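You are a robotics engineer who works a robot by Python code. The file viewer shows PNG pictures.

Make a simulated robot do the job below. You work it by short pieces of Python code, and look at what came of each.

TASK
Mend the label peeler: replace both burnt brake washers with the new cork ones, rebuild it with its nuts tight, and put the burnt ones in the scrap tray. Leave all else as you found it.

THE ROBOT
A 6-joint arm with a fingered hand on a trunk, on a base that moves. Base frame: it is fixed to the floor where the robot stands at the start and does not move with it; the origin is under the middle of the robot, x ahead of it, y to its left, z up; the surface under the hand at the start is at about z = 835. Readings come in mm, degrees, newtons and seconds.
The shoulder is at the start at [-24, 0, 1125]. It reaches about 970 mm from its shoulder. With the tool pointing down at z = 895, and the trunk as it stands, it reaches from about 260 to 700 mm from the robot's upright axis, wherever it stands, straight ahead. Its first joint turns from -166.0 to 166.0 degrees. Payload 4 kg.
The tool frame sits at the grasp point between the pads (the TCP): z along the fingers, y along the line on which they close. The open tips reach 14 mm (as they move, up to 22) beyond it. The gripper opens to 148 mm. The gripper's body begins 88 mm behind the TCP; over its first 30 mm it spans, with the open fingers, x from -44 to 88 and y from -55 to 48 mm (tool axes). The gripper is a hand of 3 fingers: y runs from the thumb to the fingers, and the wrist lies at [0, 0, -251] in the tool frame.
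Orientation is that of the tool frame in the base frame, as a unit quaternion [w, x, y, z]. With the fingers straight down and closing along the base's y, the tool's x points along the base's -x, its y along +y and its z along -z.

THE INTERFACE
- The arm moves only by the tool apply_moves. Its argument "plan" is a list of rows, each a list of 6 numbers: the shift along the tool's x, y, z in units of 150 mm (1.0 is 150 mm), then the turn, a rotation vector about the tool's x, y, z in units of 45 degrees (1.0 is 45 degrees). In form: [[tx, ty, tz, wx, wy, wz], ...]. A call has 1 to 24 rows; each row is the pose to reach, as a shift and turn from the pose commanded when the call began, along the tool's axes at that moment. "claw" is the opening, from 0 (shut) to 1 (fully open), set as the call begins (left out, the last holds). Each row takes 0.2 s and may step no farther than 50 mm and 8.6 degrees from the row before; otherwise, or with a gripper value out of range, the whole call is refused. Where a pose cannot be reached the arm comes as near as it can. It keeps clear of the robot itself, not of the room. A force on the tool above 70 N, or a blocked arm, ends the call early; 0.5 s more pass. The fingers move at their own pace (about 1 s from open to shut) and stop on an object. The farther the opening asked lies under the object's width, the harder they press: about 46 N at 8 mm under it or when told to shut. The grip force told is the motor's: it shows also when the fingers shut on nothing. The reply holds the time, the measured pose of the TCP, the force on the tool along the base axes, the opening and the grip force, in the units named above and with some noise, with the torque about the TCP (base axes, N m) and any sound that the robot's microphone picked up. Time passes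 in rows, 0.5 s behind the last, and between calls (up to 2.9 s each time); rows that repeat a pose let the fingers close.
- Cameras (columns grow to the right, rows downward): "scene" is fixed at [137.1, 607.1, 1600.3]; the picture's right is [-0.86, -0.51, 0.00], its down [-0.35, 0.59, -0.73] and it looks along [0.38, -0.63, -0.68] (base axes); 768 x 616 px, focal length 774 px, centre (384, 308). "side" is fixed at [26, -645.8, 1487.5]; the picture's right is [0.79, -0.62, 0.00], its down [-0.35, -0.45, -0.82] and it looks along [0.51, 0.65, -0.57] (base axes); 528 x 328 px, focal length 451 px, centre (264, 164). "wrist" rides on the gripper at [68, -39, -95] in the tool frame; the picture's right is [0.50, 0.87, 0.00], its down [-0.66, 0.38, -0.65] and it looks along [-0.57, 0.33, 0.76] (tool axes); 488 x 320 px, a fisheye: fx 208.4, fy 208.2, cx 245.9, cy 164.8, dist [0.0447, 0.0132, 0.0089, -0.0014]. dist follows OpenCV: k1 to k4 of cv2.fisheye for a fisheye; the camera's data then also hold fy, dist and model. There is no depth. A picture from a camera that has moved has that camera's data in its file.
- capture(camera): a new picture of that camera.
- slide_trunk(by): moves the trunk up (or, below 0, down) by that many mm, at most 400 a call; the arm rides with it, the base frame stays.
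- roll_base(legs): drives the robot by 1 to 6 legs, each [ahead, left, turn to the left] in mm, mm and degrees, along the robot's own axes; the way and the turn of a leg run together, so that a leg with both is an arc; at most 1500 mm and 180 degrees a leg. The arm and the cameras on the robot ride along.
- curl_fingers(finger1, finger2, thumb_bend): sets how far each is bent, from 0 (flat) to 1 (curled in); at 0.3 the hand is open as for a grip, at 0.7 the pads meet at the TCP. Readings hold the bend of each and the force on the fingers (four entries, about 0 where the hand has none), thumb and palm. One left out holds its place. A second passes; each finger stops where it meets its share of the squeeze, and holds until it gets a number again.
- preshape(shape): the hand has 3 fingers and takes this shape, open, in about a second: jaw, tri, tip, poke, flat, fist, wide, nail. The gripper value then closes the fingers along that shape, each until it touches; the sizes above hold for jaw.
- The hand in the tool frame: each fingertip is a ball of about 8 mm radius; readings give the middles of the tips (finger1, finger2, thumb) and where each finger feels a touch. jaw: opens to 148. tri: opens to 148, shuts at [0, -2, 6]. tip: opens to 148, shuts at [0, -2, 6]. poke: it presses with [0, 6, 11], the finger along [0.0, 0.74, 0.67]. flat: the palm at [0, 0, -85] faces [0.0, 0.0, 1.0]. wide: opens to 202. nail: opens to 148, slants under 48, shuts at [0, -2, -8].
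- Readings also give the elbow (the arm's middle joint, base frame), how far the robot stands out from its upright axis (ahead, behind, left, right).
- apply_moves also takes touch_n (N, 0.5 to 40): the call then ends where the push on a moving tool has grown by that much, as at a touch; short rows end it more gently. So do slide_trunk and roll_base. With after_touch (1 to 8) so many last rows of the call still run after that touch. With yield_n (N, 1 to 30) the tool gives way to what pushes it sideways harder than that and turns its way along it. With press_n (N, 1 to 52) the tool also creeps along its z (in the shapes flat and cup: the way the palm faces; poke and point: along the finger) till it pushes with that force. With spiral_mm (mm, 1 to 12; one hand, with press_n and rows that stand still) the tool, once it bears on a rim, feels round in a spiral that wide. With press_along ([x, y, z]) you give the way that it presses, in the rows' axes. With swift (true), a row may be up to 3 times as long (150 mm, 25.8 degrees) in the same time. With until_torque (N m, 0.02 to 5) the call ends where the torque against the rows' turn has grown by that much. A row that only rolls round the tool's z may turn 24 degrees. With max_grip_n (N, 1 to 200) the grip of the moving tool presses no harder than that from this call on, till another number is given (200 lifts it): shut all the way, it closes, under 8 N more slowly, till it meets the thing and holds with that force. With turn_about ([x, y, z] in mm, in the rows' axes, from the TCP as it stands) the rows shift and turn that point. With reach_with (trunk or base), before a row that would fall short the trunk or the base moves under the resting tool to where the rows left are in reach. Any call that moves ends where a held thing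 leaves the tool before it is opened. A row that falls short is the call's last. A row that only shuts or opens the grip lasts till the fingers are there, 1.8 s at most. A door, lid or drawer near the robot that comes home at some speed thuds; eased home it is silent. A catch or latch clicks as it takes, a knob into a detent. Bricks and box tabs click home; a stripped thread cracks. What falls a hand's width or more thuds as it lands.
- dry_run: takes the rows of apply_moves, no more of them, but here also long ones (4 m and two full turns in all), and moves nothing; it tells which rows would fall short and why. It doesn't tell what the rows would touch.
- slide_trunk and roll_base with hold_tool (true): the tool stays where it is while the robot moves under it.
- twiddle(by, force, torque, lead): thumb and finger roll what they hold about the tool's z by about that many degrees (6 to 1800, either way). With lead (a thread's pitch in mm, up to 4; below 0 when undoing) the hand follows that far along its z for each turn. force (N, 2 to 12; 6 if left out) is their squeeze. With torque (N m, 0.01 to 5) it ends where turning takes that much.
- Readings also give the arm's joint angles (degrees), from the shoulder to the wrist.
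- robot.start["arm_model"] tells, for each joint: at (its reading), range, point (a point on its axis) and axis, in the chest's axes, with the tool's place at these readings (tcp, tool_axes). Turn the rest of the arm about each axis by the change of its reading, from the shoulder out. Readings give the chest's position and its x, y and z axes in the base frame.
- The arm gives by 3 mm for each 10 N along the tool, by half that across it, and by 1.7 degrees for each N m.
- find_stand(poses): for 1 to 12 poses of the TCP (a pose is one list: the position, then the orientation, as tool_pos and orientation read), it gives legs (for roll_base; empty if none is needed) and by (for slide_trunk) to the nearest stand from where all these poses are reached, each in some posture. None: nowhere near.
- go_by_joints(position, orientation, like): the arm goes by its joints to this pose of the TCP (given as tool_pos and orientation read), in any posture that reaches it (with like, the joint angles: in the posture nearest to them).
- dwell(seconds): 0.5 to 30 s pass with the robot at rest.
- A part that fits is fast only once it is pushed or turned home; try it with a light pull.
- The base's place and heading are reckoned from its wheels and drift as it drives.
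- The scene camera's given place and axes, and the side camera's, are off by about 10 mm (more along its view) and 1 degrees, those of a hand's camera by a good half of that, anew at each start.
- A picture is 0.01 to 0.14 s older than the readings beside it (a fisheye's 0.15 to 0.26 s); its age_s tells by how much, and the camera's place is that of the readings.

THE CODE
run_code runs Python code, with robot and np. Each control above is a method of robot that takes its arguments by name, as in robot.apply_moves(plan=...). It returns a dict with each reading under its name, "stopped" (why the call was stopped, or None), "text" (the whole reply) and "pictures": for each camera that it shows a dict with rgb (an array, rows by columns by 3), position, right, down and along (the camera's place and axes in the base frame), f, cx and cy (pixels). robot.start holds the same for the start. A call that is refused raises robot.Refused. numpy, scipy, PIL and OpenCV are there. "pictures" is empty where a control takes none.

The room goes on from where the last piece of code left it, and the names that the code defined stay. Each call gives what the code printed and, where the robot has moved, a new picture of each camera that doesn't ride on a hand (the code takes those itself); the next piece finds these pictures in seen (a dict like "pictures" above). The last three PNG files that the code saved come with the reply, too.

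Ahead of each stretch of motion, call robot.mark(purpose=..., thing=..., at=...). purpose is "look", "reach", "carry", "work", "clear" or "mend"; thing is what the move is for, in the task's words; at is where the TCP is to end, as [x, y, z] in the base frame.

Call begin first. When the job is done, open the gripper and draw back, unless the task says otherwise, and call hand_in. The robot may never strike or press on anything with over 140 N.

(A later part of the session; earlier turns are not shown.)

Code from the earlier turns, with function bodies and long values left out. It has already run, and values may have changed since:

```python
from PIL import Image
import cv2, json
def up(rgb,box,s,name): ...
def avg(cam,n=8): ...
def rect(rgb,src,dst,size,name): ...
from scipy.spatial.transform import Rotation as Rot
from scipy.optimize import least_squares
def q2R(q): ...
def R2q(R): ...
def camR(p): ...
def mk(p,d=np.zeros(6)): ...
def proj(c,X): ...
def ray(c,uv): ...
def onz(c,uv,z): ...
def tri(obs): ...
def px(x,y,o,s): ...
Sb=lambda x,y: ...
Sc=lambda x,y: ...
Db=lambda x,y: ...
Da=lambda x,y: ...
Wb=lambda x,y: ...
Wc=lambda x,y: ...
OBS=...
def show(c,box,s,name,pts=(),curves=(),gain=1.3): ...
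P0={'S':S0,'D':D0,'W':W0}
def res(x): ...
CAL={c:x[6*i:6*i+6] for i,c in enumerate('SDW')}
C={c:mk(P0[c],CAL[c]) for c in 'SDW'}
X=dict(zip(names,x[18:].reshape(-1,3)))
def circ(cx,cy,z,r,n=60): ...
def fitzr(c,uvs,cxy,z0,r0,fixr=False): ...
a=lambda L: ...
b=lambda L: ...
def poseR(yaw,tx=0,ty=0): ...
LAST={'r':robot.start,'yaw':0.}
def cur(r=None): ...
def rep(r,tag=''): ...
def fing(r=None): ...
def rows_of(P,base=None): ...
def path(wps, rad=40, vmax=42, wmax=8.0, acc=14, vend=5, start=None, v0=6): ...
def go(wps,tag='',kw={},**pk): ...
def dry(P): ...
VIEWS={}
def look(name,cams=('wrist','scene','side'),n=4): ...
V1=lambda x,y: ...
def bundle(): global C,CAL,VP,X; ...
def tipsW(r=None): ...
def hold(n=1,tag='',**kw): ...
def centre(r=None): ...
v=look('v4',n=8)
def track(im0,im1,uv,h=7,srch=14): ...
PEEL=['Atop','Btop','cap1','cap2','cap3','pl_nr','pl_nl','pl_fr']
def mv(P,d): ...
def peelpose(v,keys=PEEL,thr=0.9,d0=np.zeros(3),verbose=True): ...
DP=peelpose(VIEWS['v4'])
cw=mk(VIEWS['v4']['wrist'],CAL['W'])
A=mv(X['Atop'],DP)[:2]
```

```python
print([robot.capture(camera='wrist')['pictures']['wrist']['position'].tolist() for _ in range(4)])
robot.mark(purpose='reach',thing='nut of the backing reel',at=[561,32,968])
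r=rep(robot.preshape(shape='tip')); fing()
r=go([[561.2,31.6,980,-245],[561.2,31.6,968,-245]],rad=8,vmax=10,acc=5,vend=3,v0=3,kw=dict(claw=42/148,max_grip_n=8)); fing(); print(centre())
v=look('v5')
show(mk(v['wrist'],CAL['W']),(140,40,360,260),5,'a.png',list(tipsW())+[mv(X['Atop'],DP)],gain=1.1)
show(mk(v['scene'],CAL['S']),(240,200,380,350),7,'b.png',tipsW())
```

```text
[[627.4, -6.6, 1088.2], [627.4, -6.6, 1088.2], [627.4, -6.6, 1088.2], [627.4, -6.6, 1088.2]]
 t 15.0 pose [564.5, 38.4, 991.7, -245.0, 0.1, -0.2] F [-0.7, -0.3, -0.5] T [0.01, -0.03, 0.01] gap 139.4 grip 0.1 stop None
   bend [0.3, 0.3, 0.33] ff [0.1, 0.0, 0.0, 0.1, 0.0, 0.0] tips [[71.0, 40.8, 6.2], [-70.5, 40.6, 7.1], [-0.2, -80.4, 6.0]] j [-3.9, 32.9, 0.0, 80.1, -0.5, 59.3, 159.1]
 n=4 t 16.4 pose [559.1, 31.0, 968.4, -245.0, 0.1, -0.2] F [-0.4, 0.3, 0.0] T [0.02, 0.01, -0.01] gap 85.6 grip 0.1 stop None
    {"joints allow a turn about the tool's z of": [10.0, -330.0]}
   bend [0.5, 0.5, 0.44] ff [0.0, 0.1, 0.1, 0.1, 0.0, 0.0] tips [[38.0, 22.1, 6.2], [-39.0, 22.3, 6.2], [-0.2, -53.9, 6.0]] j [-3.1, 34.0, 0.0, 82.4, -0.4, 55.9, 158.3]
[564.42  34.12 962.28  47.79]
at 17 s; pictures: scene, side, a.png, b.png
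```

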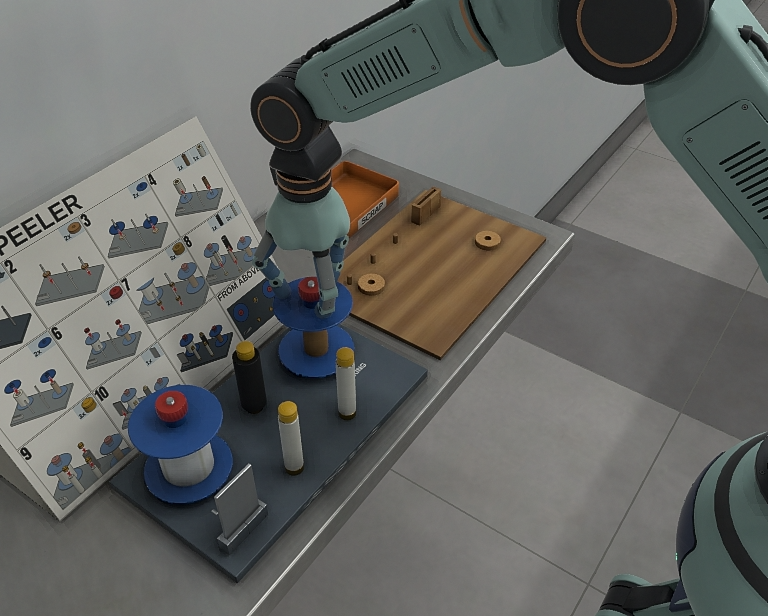

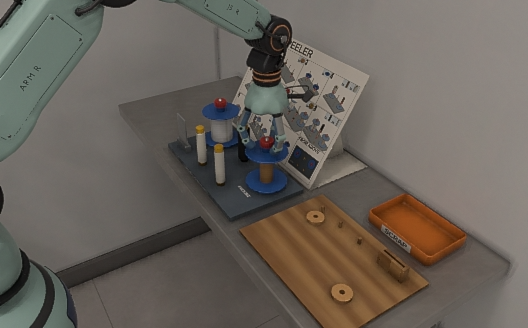

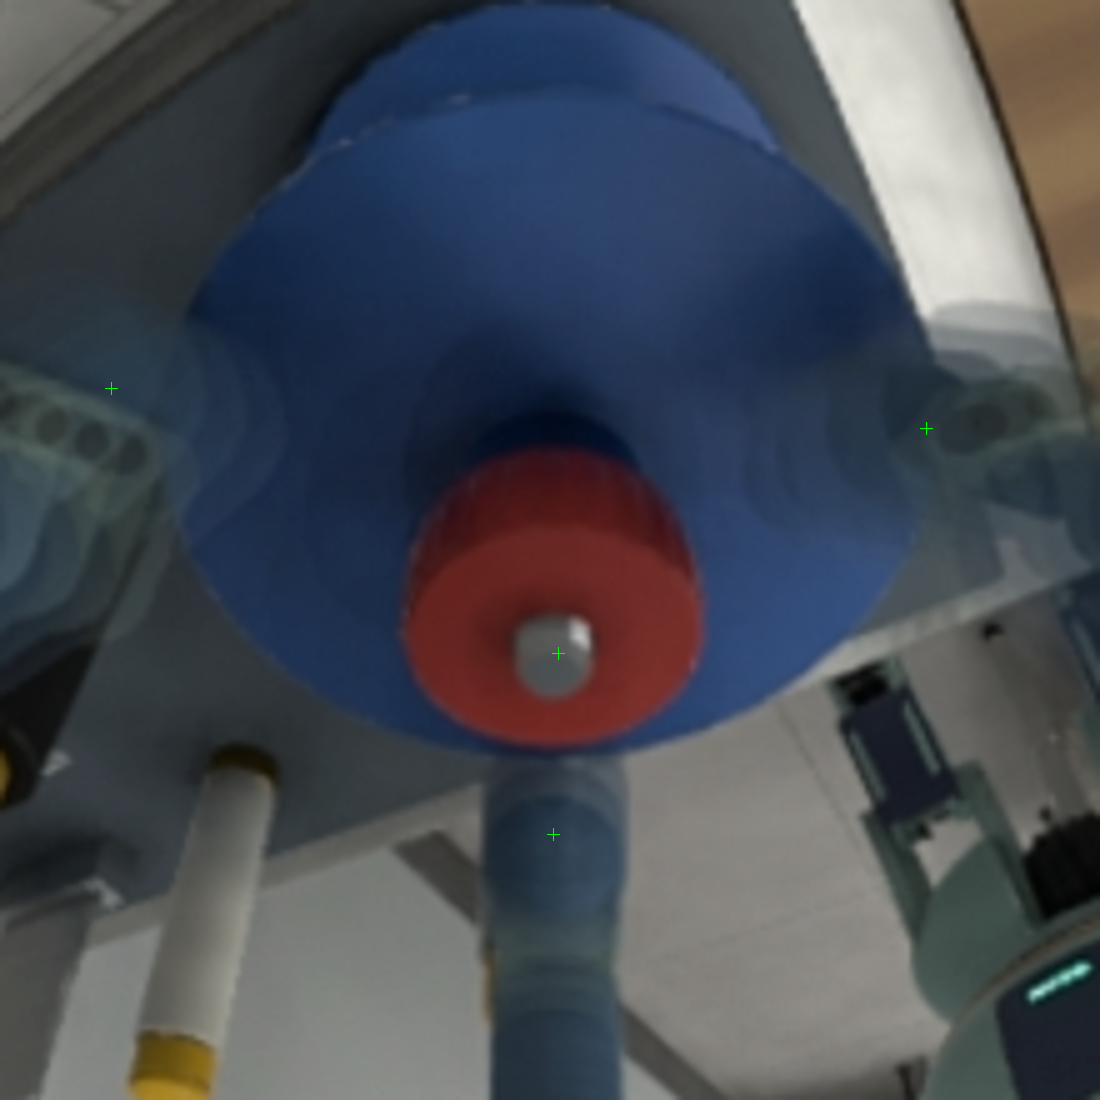

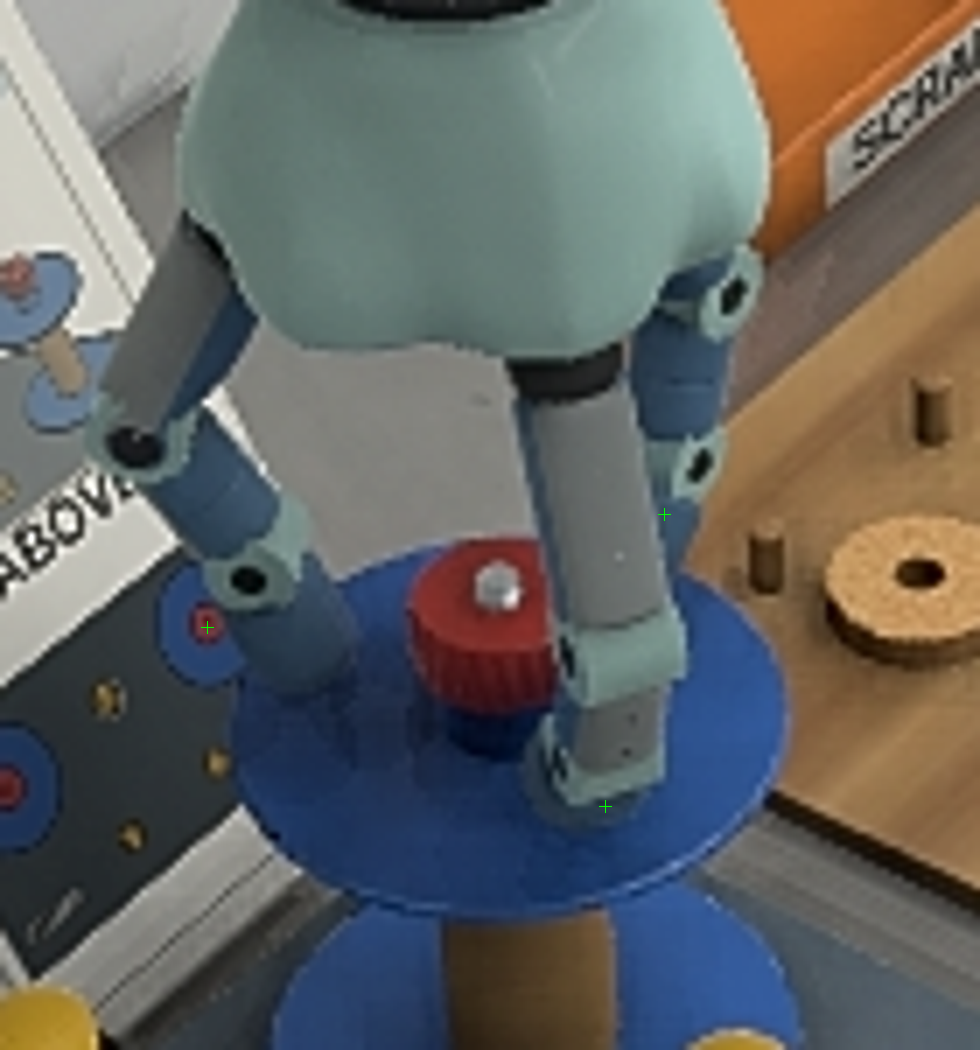

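```python
def rel(d,n=1,extra=0,tag='',**kw):
    # shift d (base axes) from the commanded pose, in n equal rows
    R=q2R(LAST['r']['orientation']); t=R.T@np.array(d[:3],float)/150; w=-(d[3] if len(d)>3 else 0)/45
    plan=[[float(x) for x in np.r_[t*(i+1)/n,0,0,w*(i+1)/n]] for i in range(n)]; plan+=[plan[-1]]*extra
    return rep(robot.apply_moves(plan=plan,**kw),tag)
r=rel([2.2,-0.7,0],n=1,extra=4,claw=28/148,max_grip_n=8); fing(); print(centre())
v=look('v6',n=2)
show(mk(v['wrist'],CAL['W']),(140,40,360,260),5,'a.png',list(tipsW())+[mv(X['Atop'],DP)],gain=1.1)
show(mk(v['scene'],CAL['S']),(240,200,380,350),7,'b.png',tipsW())
```

```text
t 18.5 pose [561.3, 30.9, 969.9, -244.9, 0.2, -0.1] F [-0.4, -0.9, 0.3] T [0.01, -0.03, 0.01] gap 27.2 grip 1.7 stop None
    {'mean force': [0.09, -0.77, 0.97], 'touch': [[12.5, 7.3, 3.9], [-13.3, 7.3, 4.7], [-1.0, -16.5, 6.3]], "joints allow a turn about the tool's z of": [10.0, -330.0]}
   bend [0.65, 0.64, 0.63] ff [0.3, 0.8, 0.1, 0.0, 1.4, 0.0] tips [[15.2, 9.4, 4.5], [-16.4, 9.8, 5.4], [0.1, -19.4, 5.7]] j [-2.9, 34.2, 0.0, 82.0, -0.2, 56.1, 157.9]
[561.55  31.83 964.7   18.81]
at 18 s; pictures: scene, side, a.png, b.png
```

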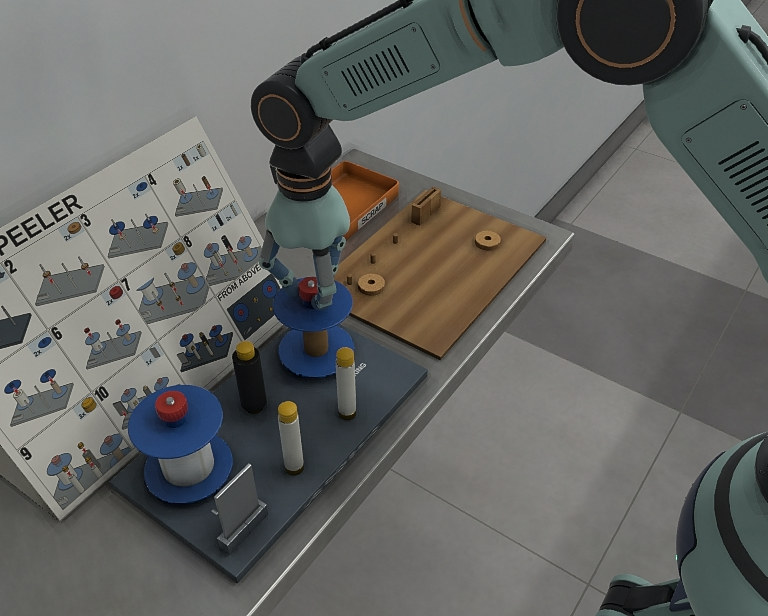

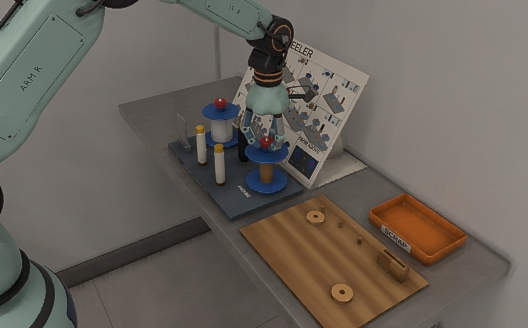

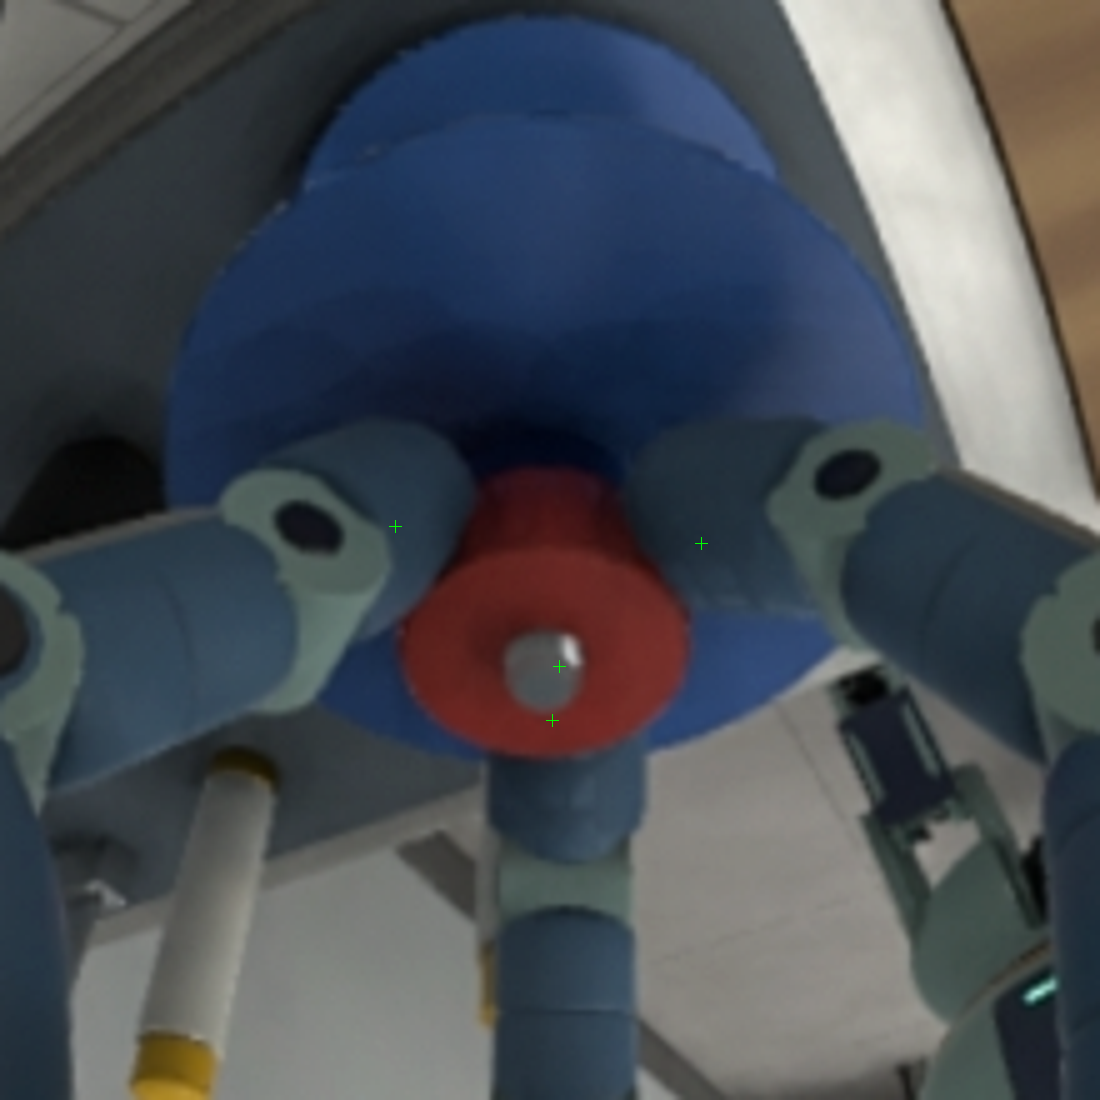

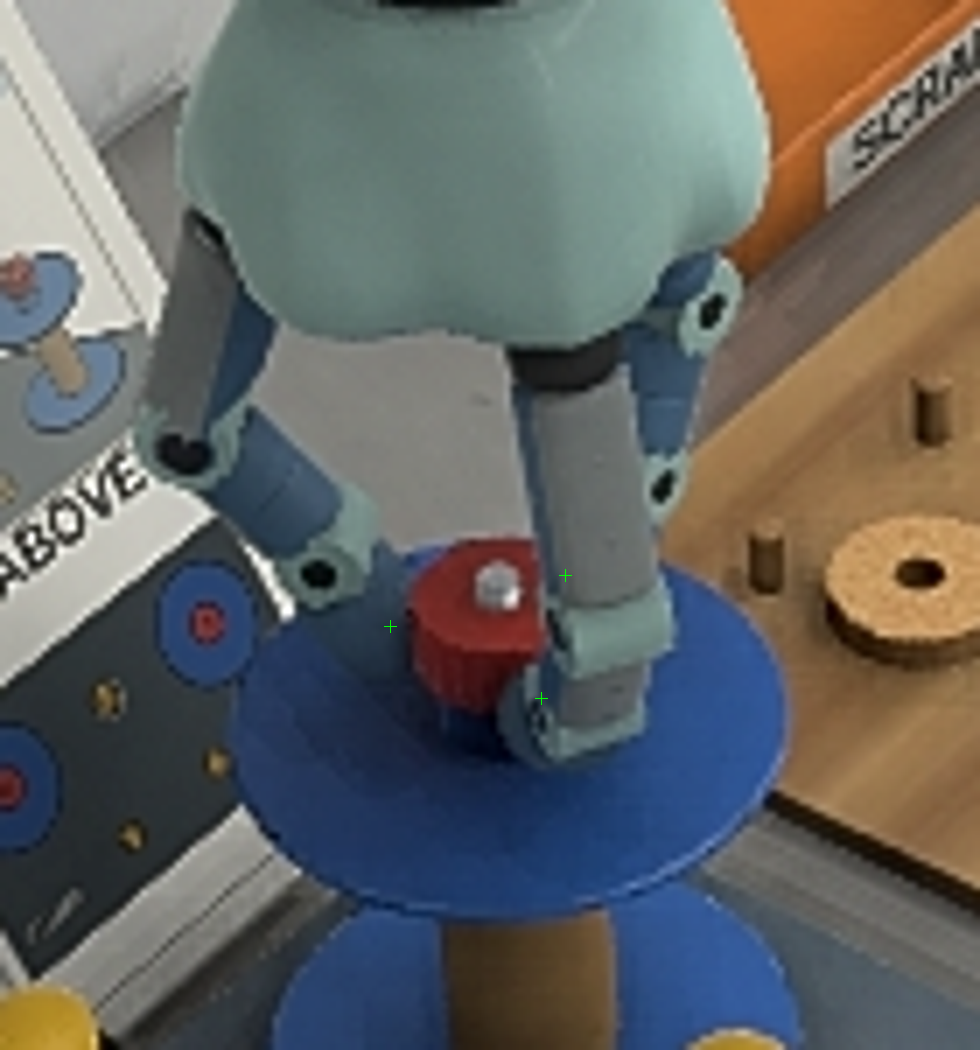

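```python
robot.mark(purpose='work',thing='nut of the backing reel',at=[561,31,970])
r=hold(2,claw=22/148,max_grip_n=8); fing(); print(centre())
if min(r['finger forces'][0],r['finger forces'][1],r['finger forces'][4])>0.8 and r['finger_gap']>20:
    r=rel([0,0,0,8],n=2,extra=2); fing(); print(centre())
v=look('v7',n=2)
show(mk(v['wrist'],CAL['W']),(170,70,330,230),7,'a.png',list(tipsW())+[mv(X['Atop'],DP)],gain=1.3)
show(mk(v['scene'],CAL['S']),(270,250,350,330),12,'b.png',tipsW())
```

```text
t 19.4 pose [560.7, 30.2, 968.9, -245.0, -0.0, -0.3] F [-0.1, 1.2, 1.4] T [-0.02, 0.0, 0.03] gap 24.2 grip 6.4 stop None
    {'mean force': [-0.36, 0.69, 1.7], 'touch': [[13.0, 7.8, 5.1], [-12.6, 6.3, 5.0], [0.4, -17.6, 4.3]], "joints allow a turn about the tool's z of": [10.0, -330.0]}
   bend [0.65, 0.65, 0.63] ff [3.3, 3.2, 0.0, 0.0, 4.5, 0.0] tips [[15.1, 10.4, 4.9], [-14.8, 8.1, 4.5], [0.0, -19.0, 5.1]] j [-3.0, 34.0, 0.0, 82.2, -0.5, 56.0, 158.2]
[561.93  29.74 964.07  18.12]
 t 20.7 pose [558.9, 30.9, 970.7, -237.0, -0.1, 0.2] F [-1.8, 2.0, 0.2] T [-0.03, -0.1, 0.01] gap 24.1 grip 7.9 stop None
    {'mean force': [-4.46, 2.29, 6.8], 'touch': [[12.0, 9.3, 3.5], [-11.1, 7.8, 3.4], [0.0, -16.9, 5.8]], "joints allow a turn about the tool's z of": [20.0, -320.0]}
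   bend [0.66, 0.67, 0.63] ff [5.2, 4.8, 0.1, 0.1, 6.3, 0.1] tips [[12.4, 11.4, 4.3], [-13.0, 7.8, 4.0], [-0.3, -19.6, 5.9]] j [-3.1, 34.1, 0.0, 81.8, -0.6, 56.8, 150.4]
[561.46  30.93 965.97  17.49]
at 21 s; pictures: scene, side, a.png, b.png
```

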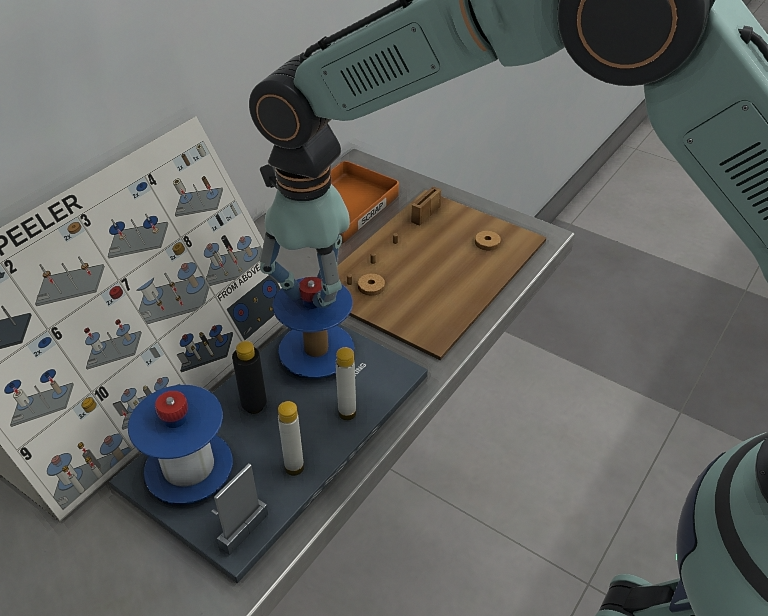

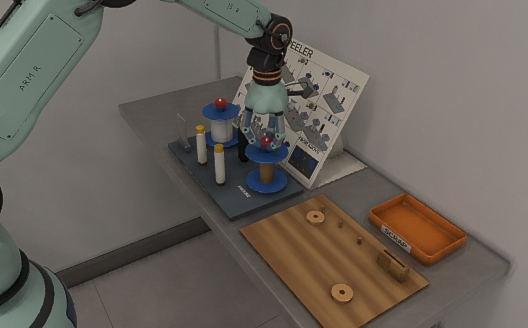

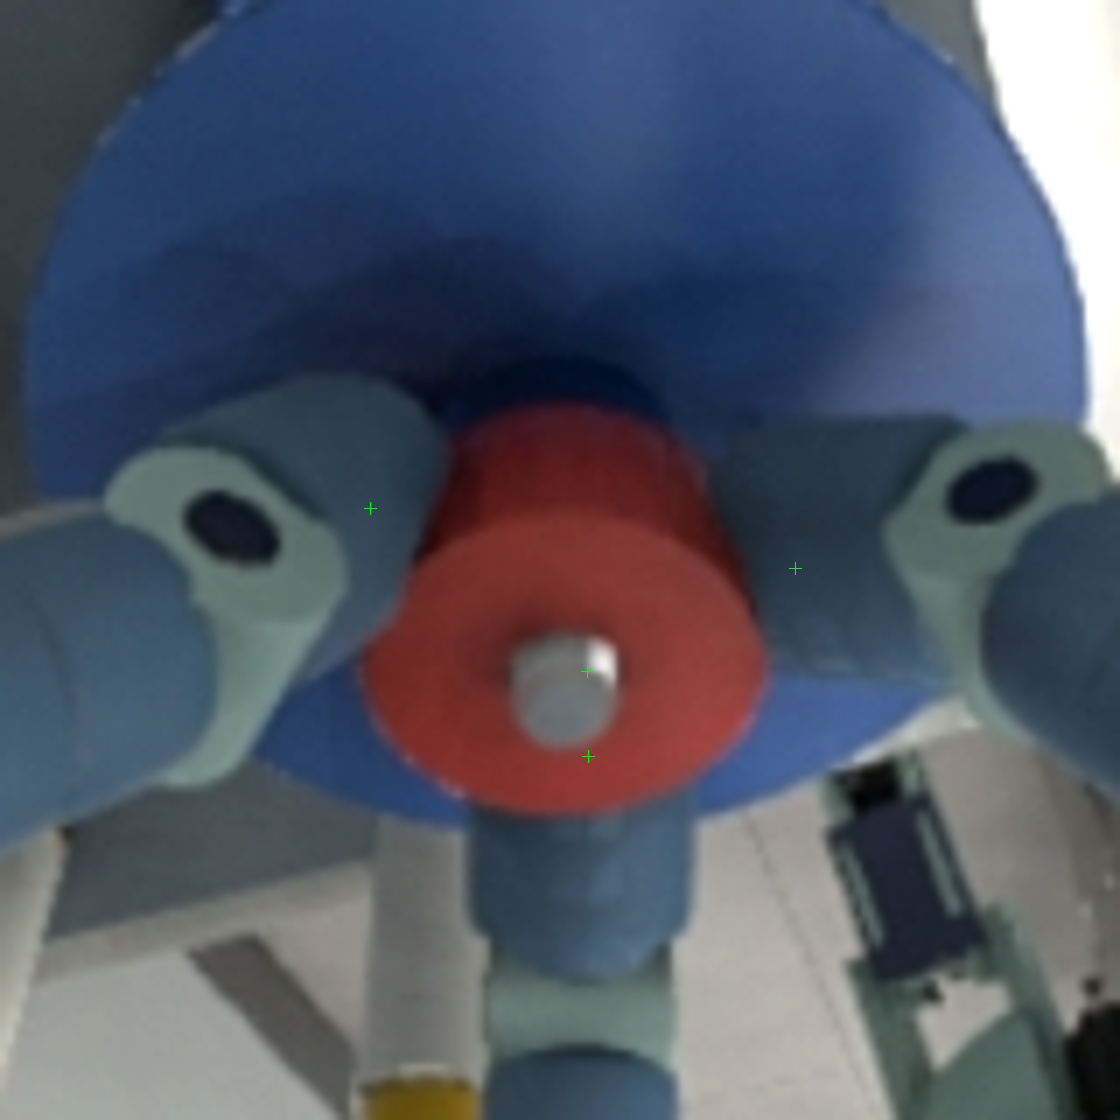

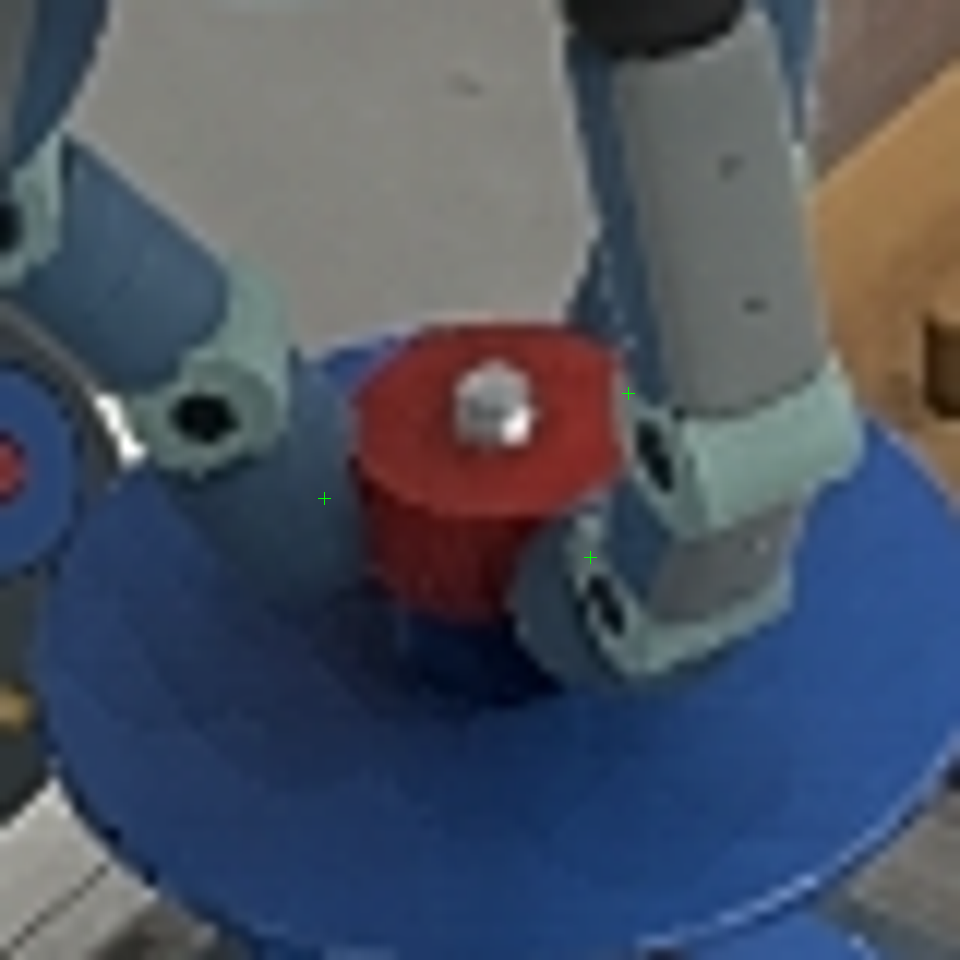

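```python
r=rel([0.5,0,0.3,60],n=5,extra=2,until_torque=0.5); fing(); print(centre())
v=look('v8',n=2)
show(mk(v['wrist'],CAL['W']),(170,70,330,230),7,'a.png',list(tipsW())+[mv(X['Atop'],DP)],gain=1.3)
show(mk(v['scene'],CAL['S']),(270,250,350,330),12,'b.png',tipsW())
```

```text
t 22.7 pose [562.3, 30.3, 969.5, -177.1, -0.1, -0.0] F [1.9, -3.2, 10.5] T [-0.2, 0.06, -0.12] gap 23.1 grip 5.9 stop None
    {'mean force': [0.66, -0.7, 3.83], "joints allow a turn about the tool's z of": [80.0, -260.0]}
   bend [0.66, 0.65, 0.64] ff [0.0, 0.0, 0.0, 0.1, 0.0, 0.1] tips [[13.6, 10.4, 5.6], [-15.8, 8.3, 4.8], [-0.6, -18.7, 5.3]] j [-3.1, 34.4, 0.0, 81.3, -0.6, 56.8, 90.6]
[561.89  31.06 964.27  17.91]
at 23 s; pictures: scene, side, a.png, b.png
```

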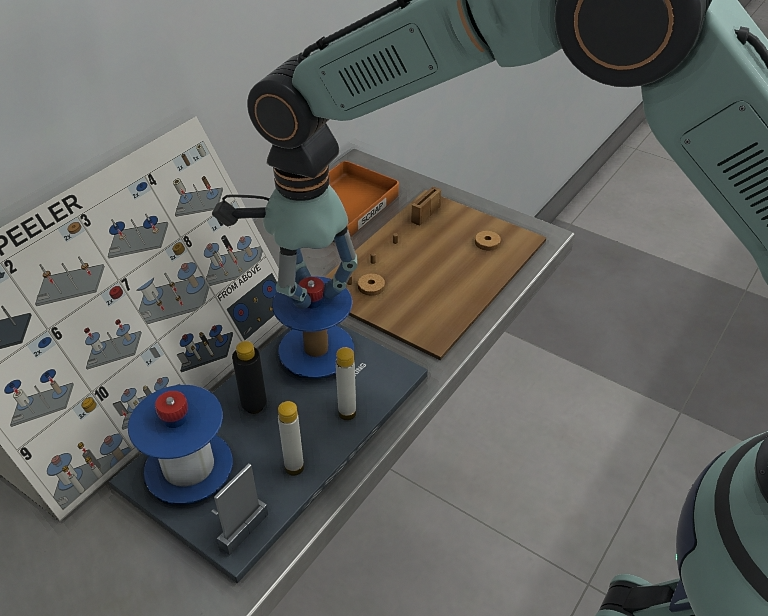

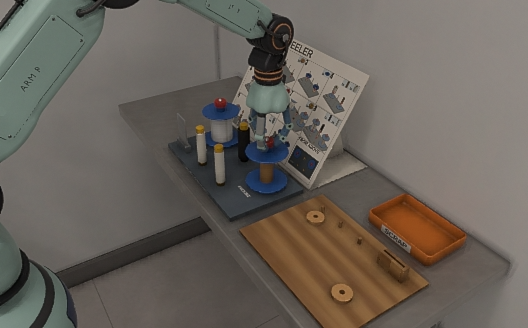

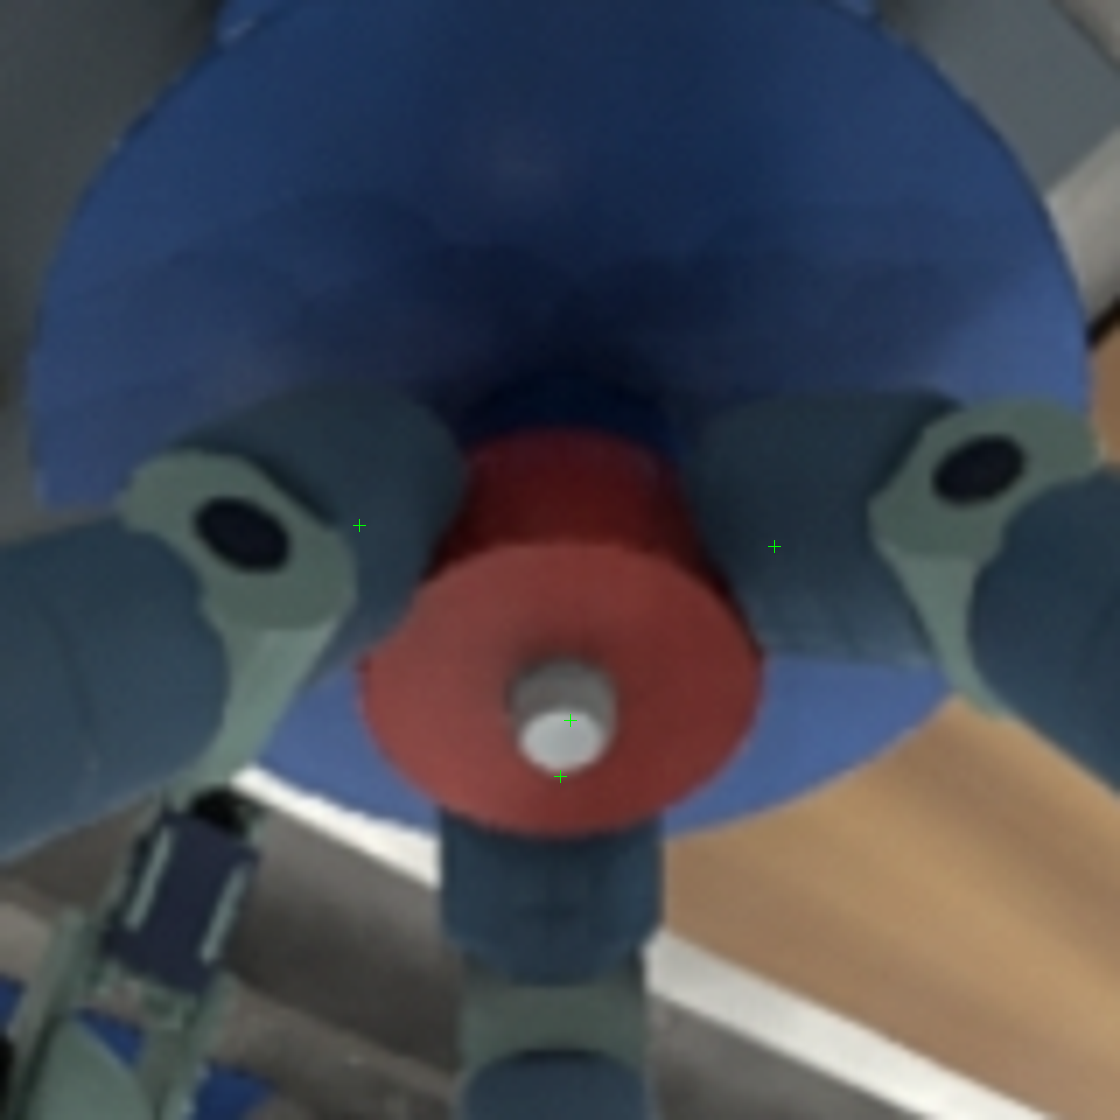

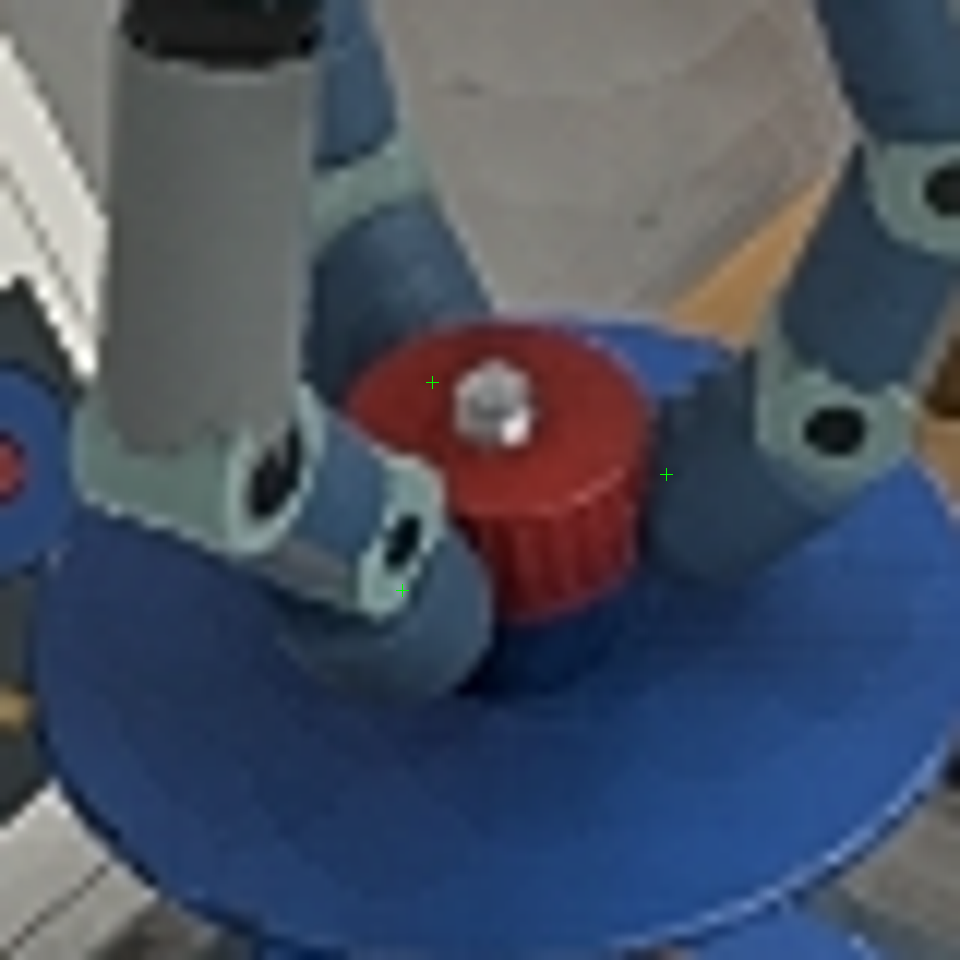

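```python
for i in range(3):
    r=rep(robot.dwell(seconds=0.5)); fing()
def strip(vs,box,s,name,cam='scene',gain=1.6):
    ims=[Image.fromarray(np.clip(VIEWS[k][cam]['rgb']*gain,0,255).astype(np.uint8)).crop(box) for k in vs]
    w,h=ims[0].size; o=Image.new('RGB',(w*s*len(ims),h*s))
    for i,im in enumerate(ims): o.paste(im.resize((w*s,h*s),Image.BICUBIC),(i*w*s,0))
    o.save(name)
v=look('v9',n=6)
strip(['v5','v7','v8','v9'],(293,272,329,312),12,'a.png')
```

```text
t 23.2 pose [562.3, 30.2, 967.9, -177.1, -0.1, -0.0] F [0.8, -2.1, 8.6] T [-0.11, 0.0, -0.06] gap 23.3 grip 5.8 stop None
    {'mean force': [0.41, -0.89, 4.34]}
   bend [0.66, 0.65, 0.64] ff [0.0, 0.1, 0.0, 0.1, 0.1, 0.0] tips [[15.5, 9.0, 4.8], [-15.8, 8.3, 4.8], [-0.6, -18.7, 5.3]] j [-3.1, 34.5, 0.0, 81.4, -0.6, 56.7, 90.6]
 t 23.8 pose [562.1, 30.2, 969.1, -177.1, -0.1, -0.0] F [0.3, 0.1, 2.6] T [0.0, 0.0, -0.04] gap 22.8 grip 4.1 stop None
    {'mean force': [1.07, -1.09, 5.07], 'touch': [[12.2, 7.1, 5.0], [-12.7, 7.3, 5.9], [0.4, -15.8, 6.1]]}
   bend [0.66, 0.65, 0.64] ff [3.5, 3.6, 0.0, 0.1, 3.9, 0.1] tips [[15.5, 9.0, 4.8], [-15.7, 8.2, 4.9], [0.1, -18.0, 6.2]] j [-3.1, 34.4, 0.0, 81.3, -0.6, 56.8, 90.6]
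 t 24.4 pose [562.3, 30.1, 969.1, -177.1, -0.1, -0.1] F [1.8, -1.2, 7.2] T [-0.03, 0.06, -0.03] gap 23.8 grip 5.2 stop None
    {'mean force': [0.71, -0.96, 5.0], 'touch': [[12.3, 6.5, 5.5], [-14.0, 7.4, 5.2], [0.7, -16.4, 5.4]]}
   bend [0.65, 0.64, 0.64] ff [1.3, 2.1, 0.0, 0.1, 3.9, 0.0] tips [[15.5, 9.0, 4.8], [-17.3, 8.7, 4.9], [-0.4, -18.1, 4.9]] j [-3.1, 34.4, 0.0, 81.3, -0.6, 56.8, 90.6]
at 24 s; pictures: scene, side, a.png
```

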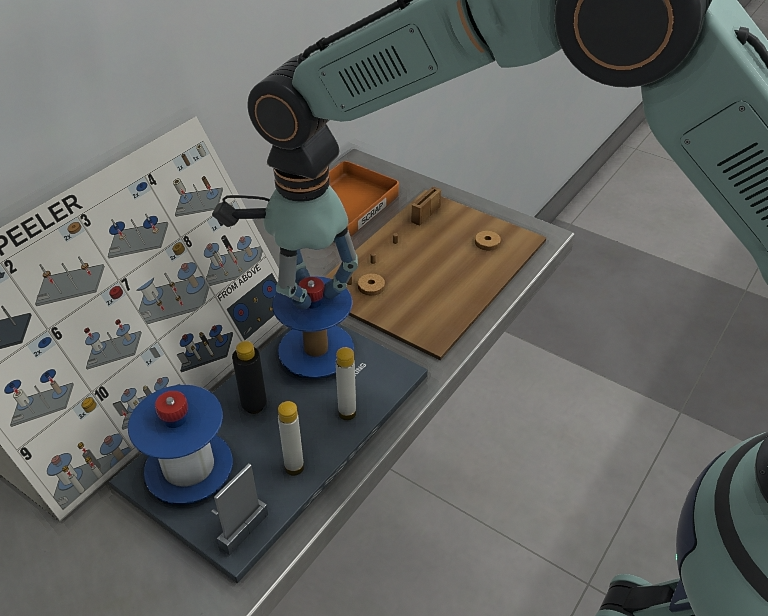

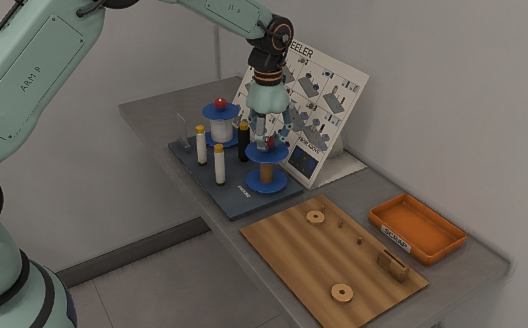

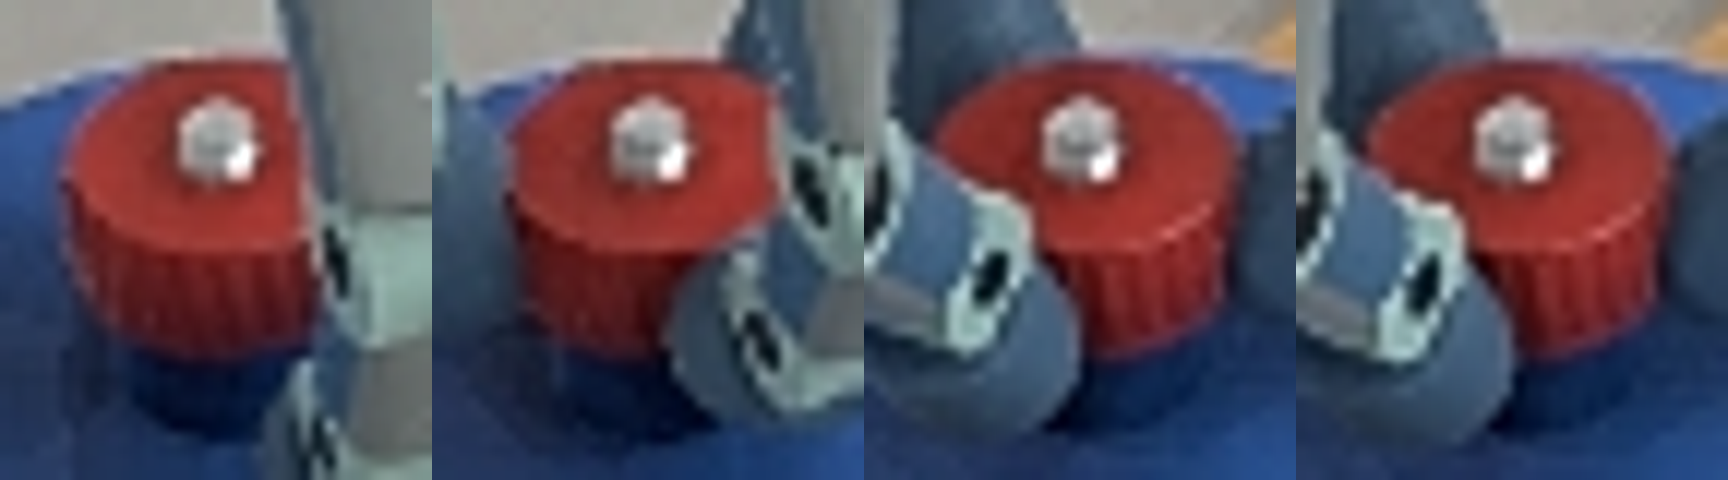

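```python
r=hold(1,claw=19/148,max_grip_n=14); fing(); print(centre())
if r['finger_gap']>18 and np.hypot(*r['contact_force'][:2])<9:
    r=rel([0,0,0.3,20],n=3,extra=0); fing(); print(centre())
v=look('v10',n=2)
strip(['v5','v9','v10'],(293,272,329,312),12,'a.png')
show(mk(v['wrist'],CAL['W']),(170,70,330,230),7,'b.png',list(tipsW())+[mv(X['Atop'],DP)],gain=1.3)
```

```text
t 25.1 pose [561.4, 30.3, 970.0, -177.1, -0.1, -0.1] F [-0.7, 1.0, 2.9] T [0.01, 0.1, -0.04] gap 22.4 grip 9.4 stop None
    {'mean force': [0.92, -0.61, 5.21], 'touch': [[11.6, 8.1, 4.9], [-14.2, 7.3, 5.2], [0.6, -14.4, 6.1]], "joints allow a turn about the tool's z of": [80.0, -260.0]}
   bend [0.66, 0.65, 0.64] ff [7.8, 8.4, 0.0, 0.0, 7.6, 0.0] tips [[13.6, 8.8, 5.4], [-16.7, 8.1, 4.2], [-0.7, -17.2, 5.3]] j [-3.1, 34.3, 0.0, 81.4, -0.6, 56.7, 90.6]
[560.06  30.13 965.03  17.31]
 t 27.0 pose [563.5, 30.6, 970.4, -157.2, 0.0, 0.0] F [-0.6, -0.5, 3.9] T [0.0, -0.03, 0.01] gap 21.1 grip 8.9 stop None
    {'touch': [[12.1, 8.3, 5.4], [-13.8, 7.2, 5.5], [-0.4, -15.9, 5.5]], "joints allow a turn about the tool's z of": [100.0, -240.0]}
   bend [0.66, 0.65, 0.64] ff [7.0, 6.8, 0.0, 0.0, 6.8, 0.0] tips [[13.6, 8.8, 5.4], [-16.7, 8.1, 4.2], [0.5, -17.9, 5.9]] j [-3.1, 34.5, 0.0, 81.1, -0.4, 56.9, 70.4]
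[562.09  30.48 965.23  17.57]
at 27 s; pictures: scene, side, a.png, b.png
```

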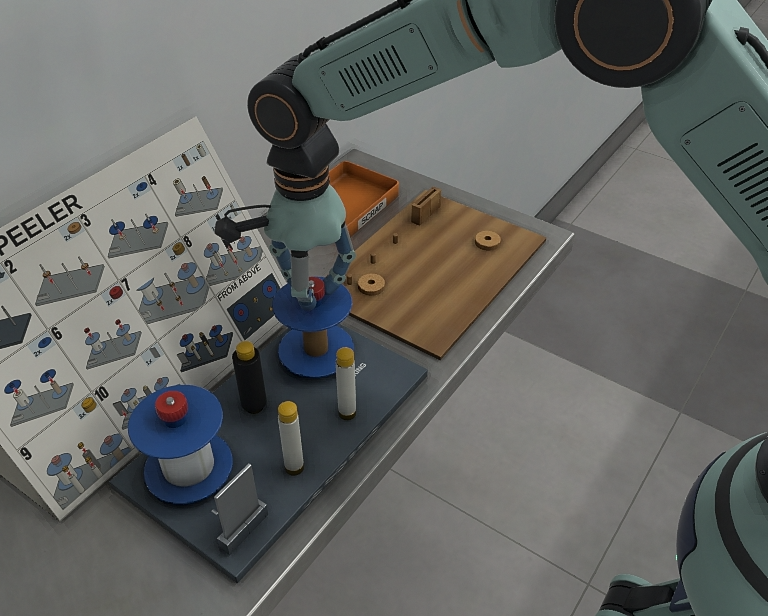

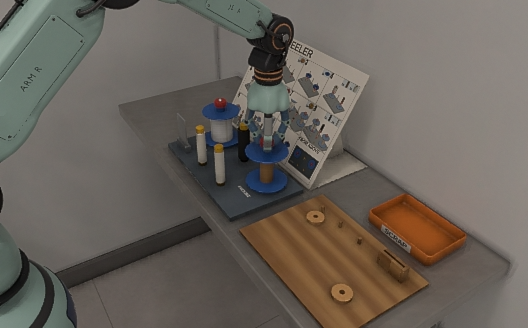

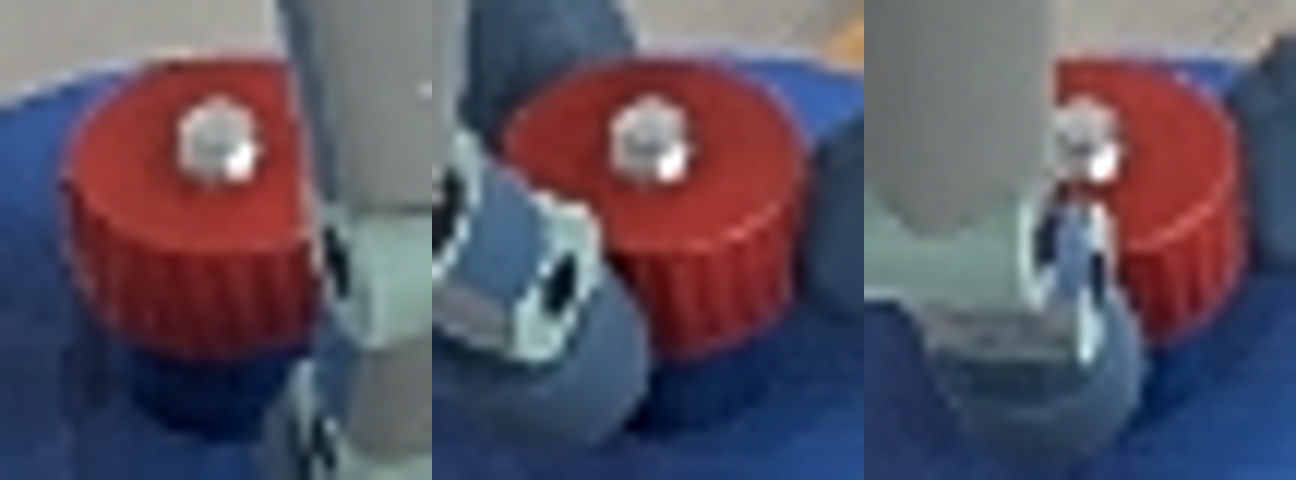

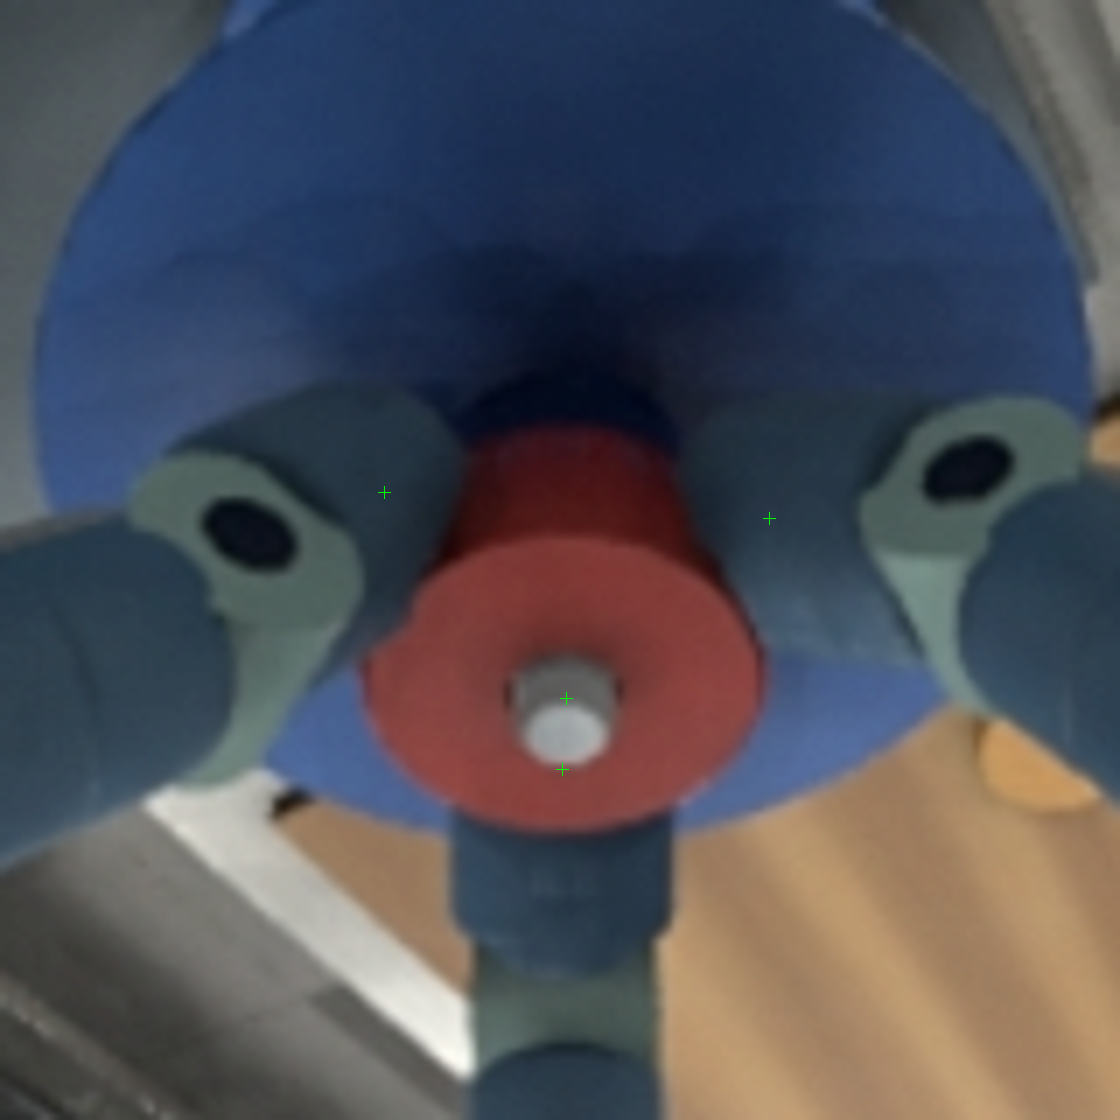

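```python
def turn(deg,dz=0,dxy=(0,0),step=22,extra=0,tag='',**kw):
    n=int(np.ceil(abs(deg)/step))+1; t=np.r_[0.5,np.ones(n-2),0.5] if n>2 else np.ones(n); t=np.cumsum(t)/t.sum()
    R=q2R(LAST['r']['orientation']); d=R.T@np.array([dxy[0],dxy[1],0.])
    plan=[[float(d[0]*a/150),float(d[1]*a/150),float(-dz*a/150),0,0,float(-deg*a/45)] for a in t]; plan+=[plan[-1]]*extra
    return rep(robot.apply_moves(plan=plan,**kw),tag)
r=turn(235,dz=2.0,extra=2); fing(); print(centre())
v=look('v11',n=4)
strip(['v5','v10','v11'],(293,272,329,312),12,'a.png')
show(mk(v['wrist'],CAL['W']),(170,70,330,230),7,'b.png',list(tipsW())+[mv(X['Atop'],DP)],gain=1.3)
```

```text
t 30.3 pose [562.5, 31.1, 969.2, 77.9, 0.2, 0.5] F [-4.4, 0.2, 0.6] T [0.04, 0.05, -0.07] gap 20.4 grip 8.5 stop None
    {'mean force': [-3.78, 0.65, 0.26], 'touch': [[11.3, 8.6, 5.0], [-14.8, 6.4, 5.8], [1.0, -15.4, 5.7]], "joints allow a turn about the tool's z of": [330.0, 0.0]}
   bend [0.65, 0.65, 0.64] ff [7.5, 7.3, 0.1, 0.0, 5.8, 0.0] tips [[14.6, 10.5, 4.5], [-16.0, 8.3, 5.7], [0.2, -16.4, 5.7]] j [-3.0, 34.6, 0.0, 81.0, -0.4, 57.2, -164.7]
[561.43  31.44 963.91  17.47]
at 30 s; pictures: scene, side, a.png, b.png
```

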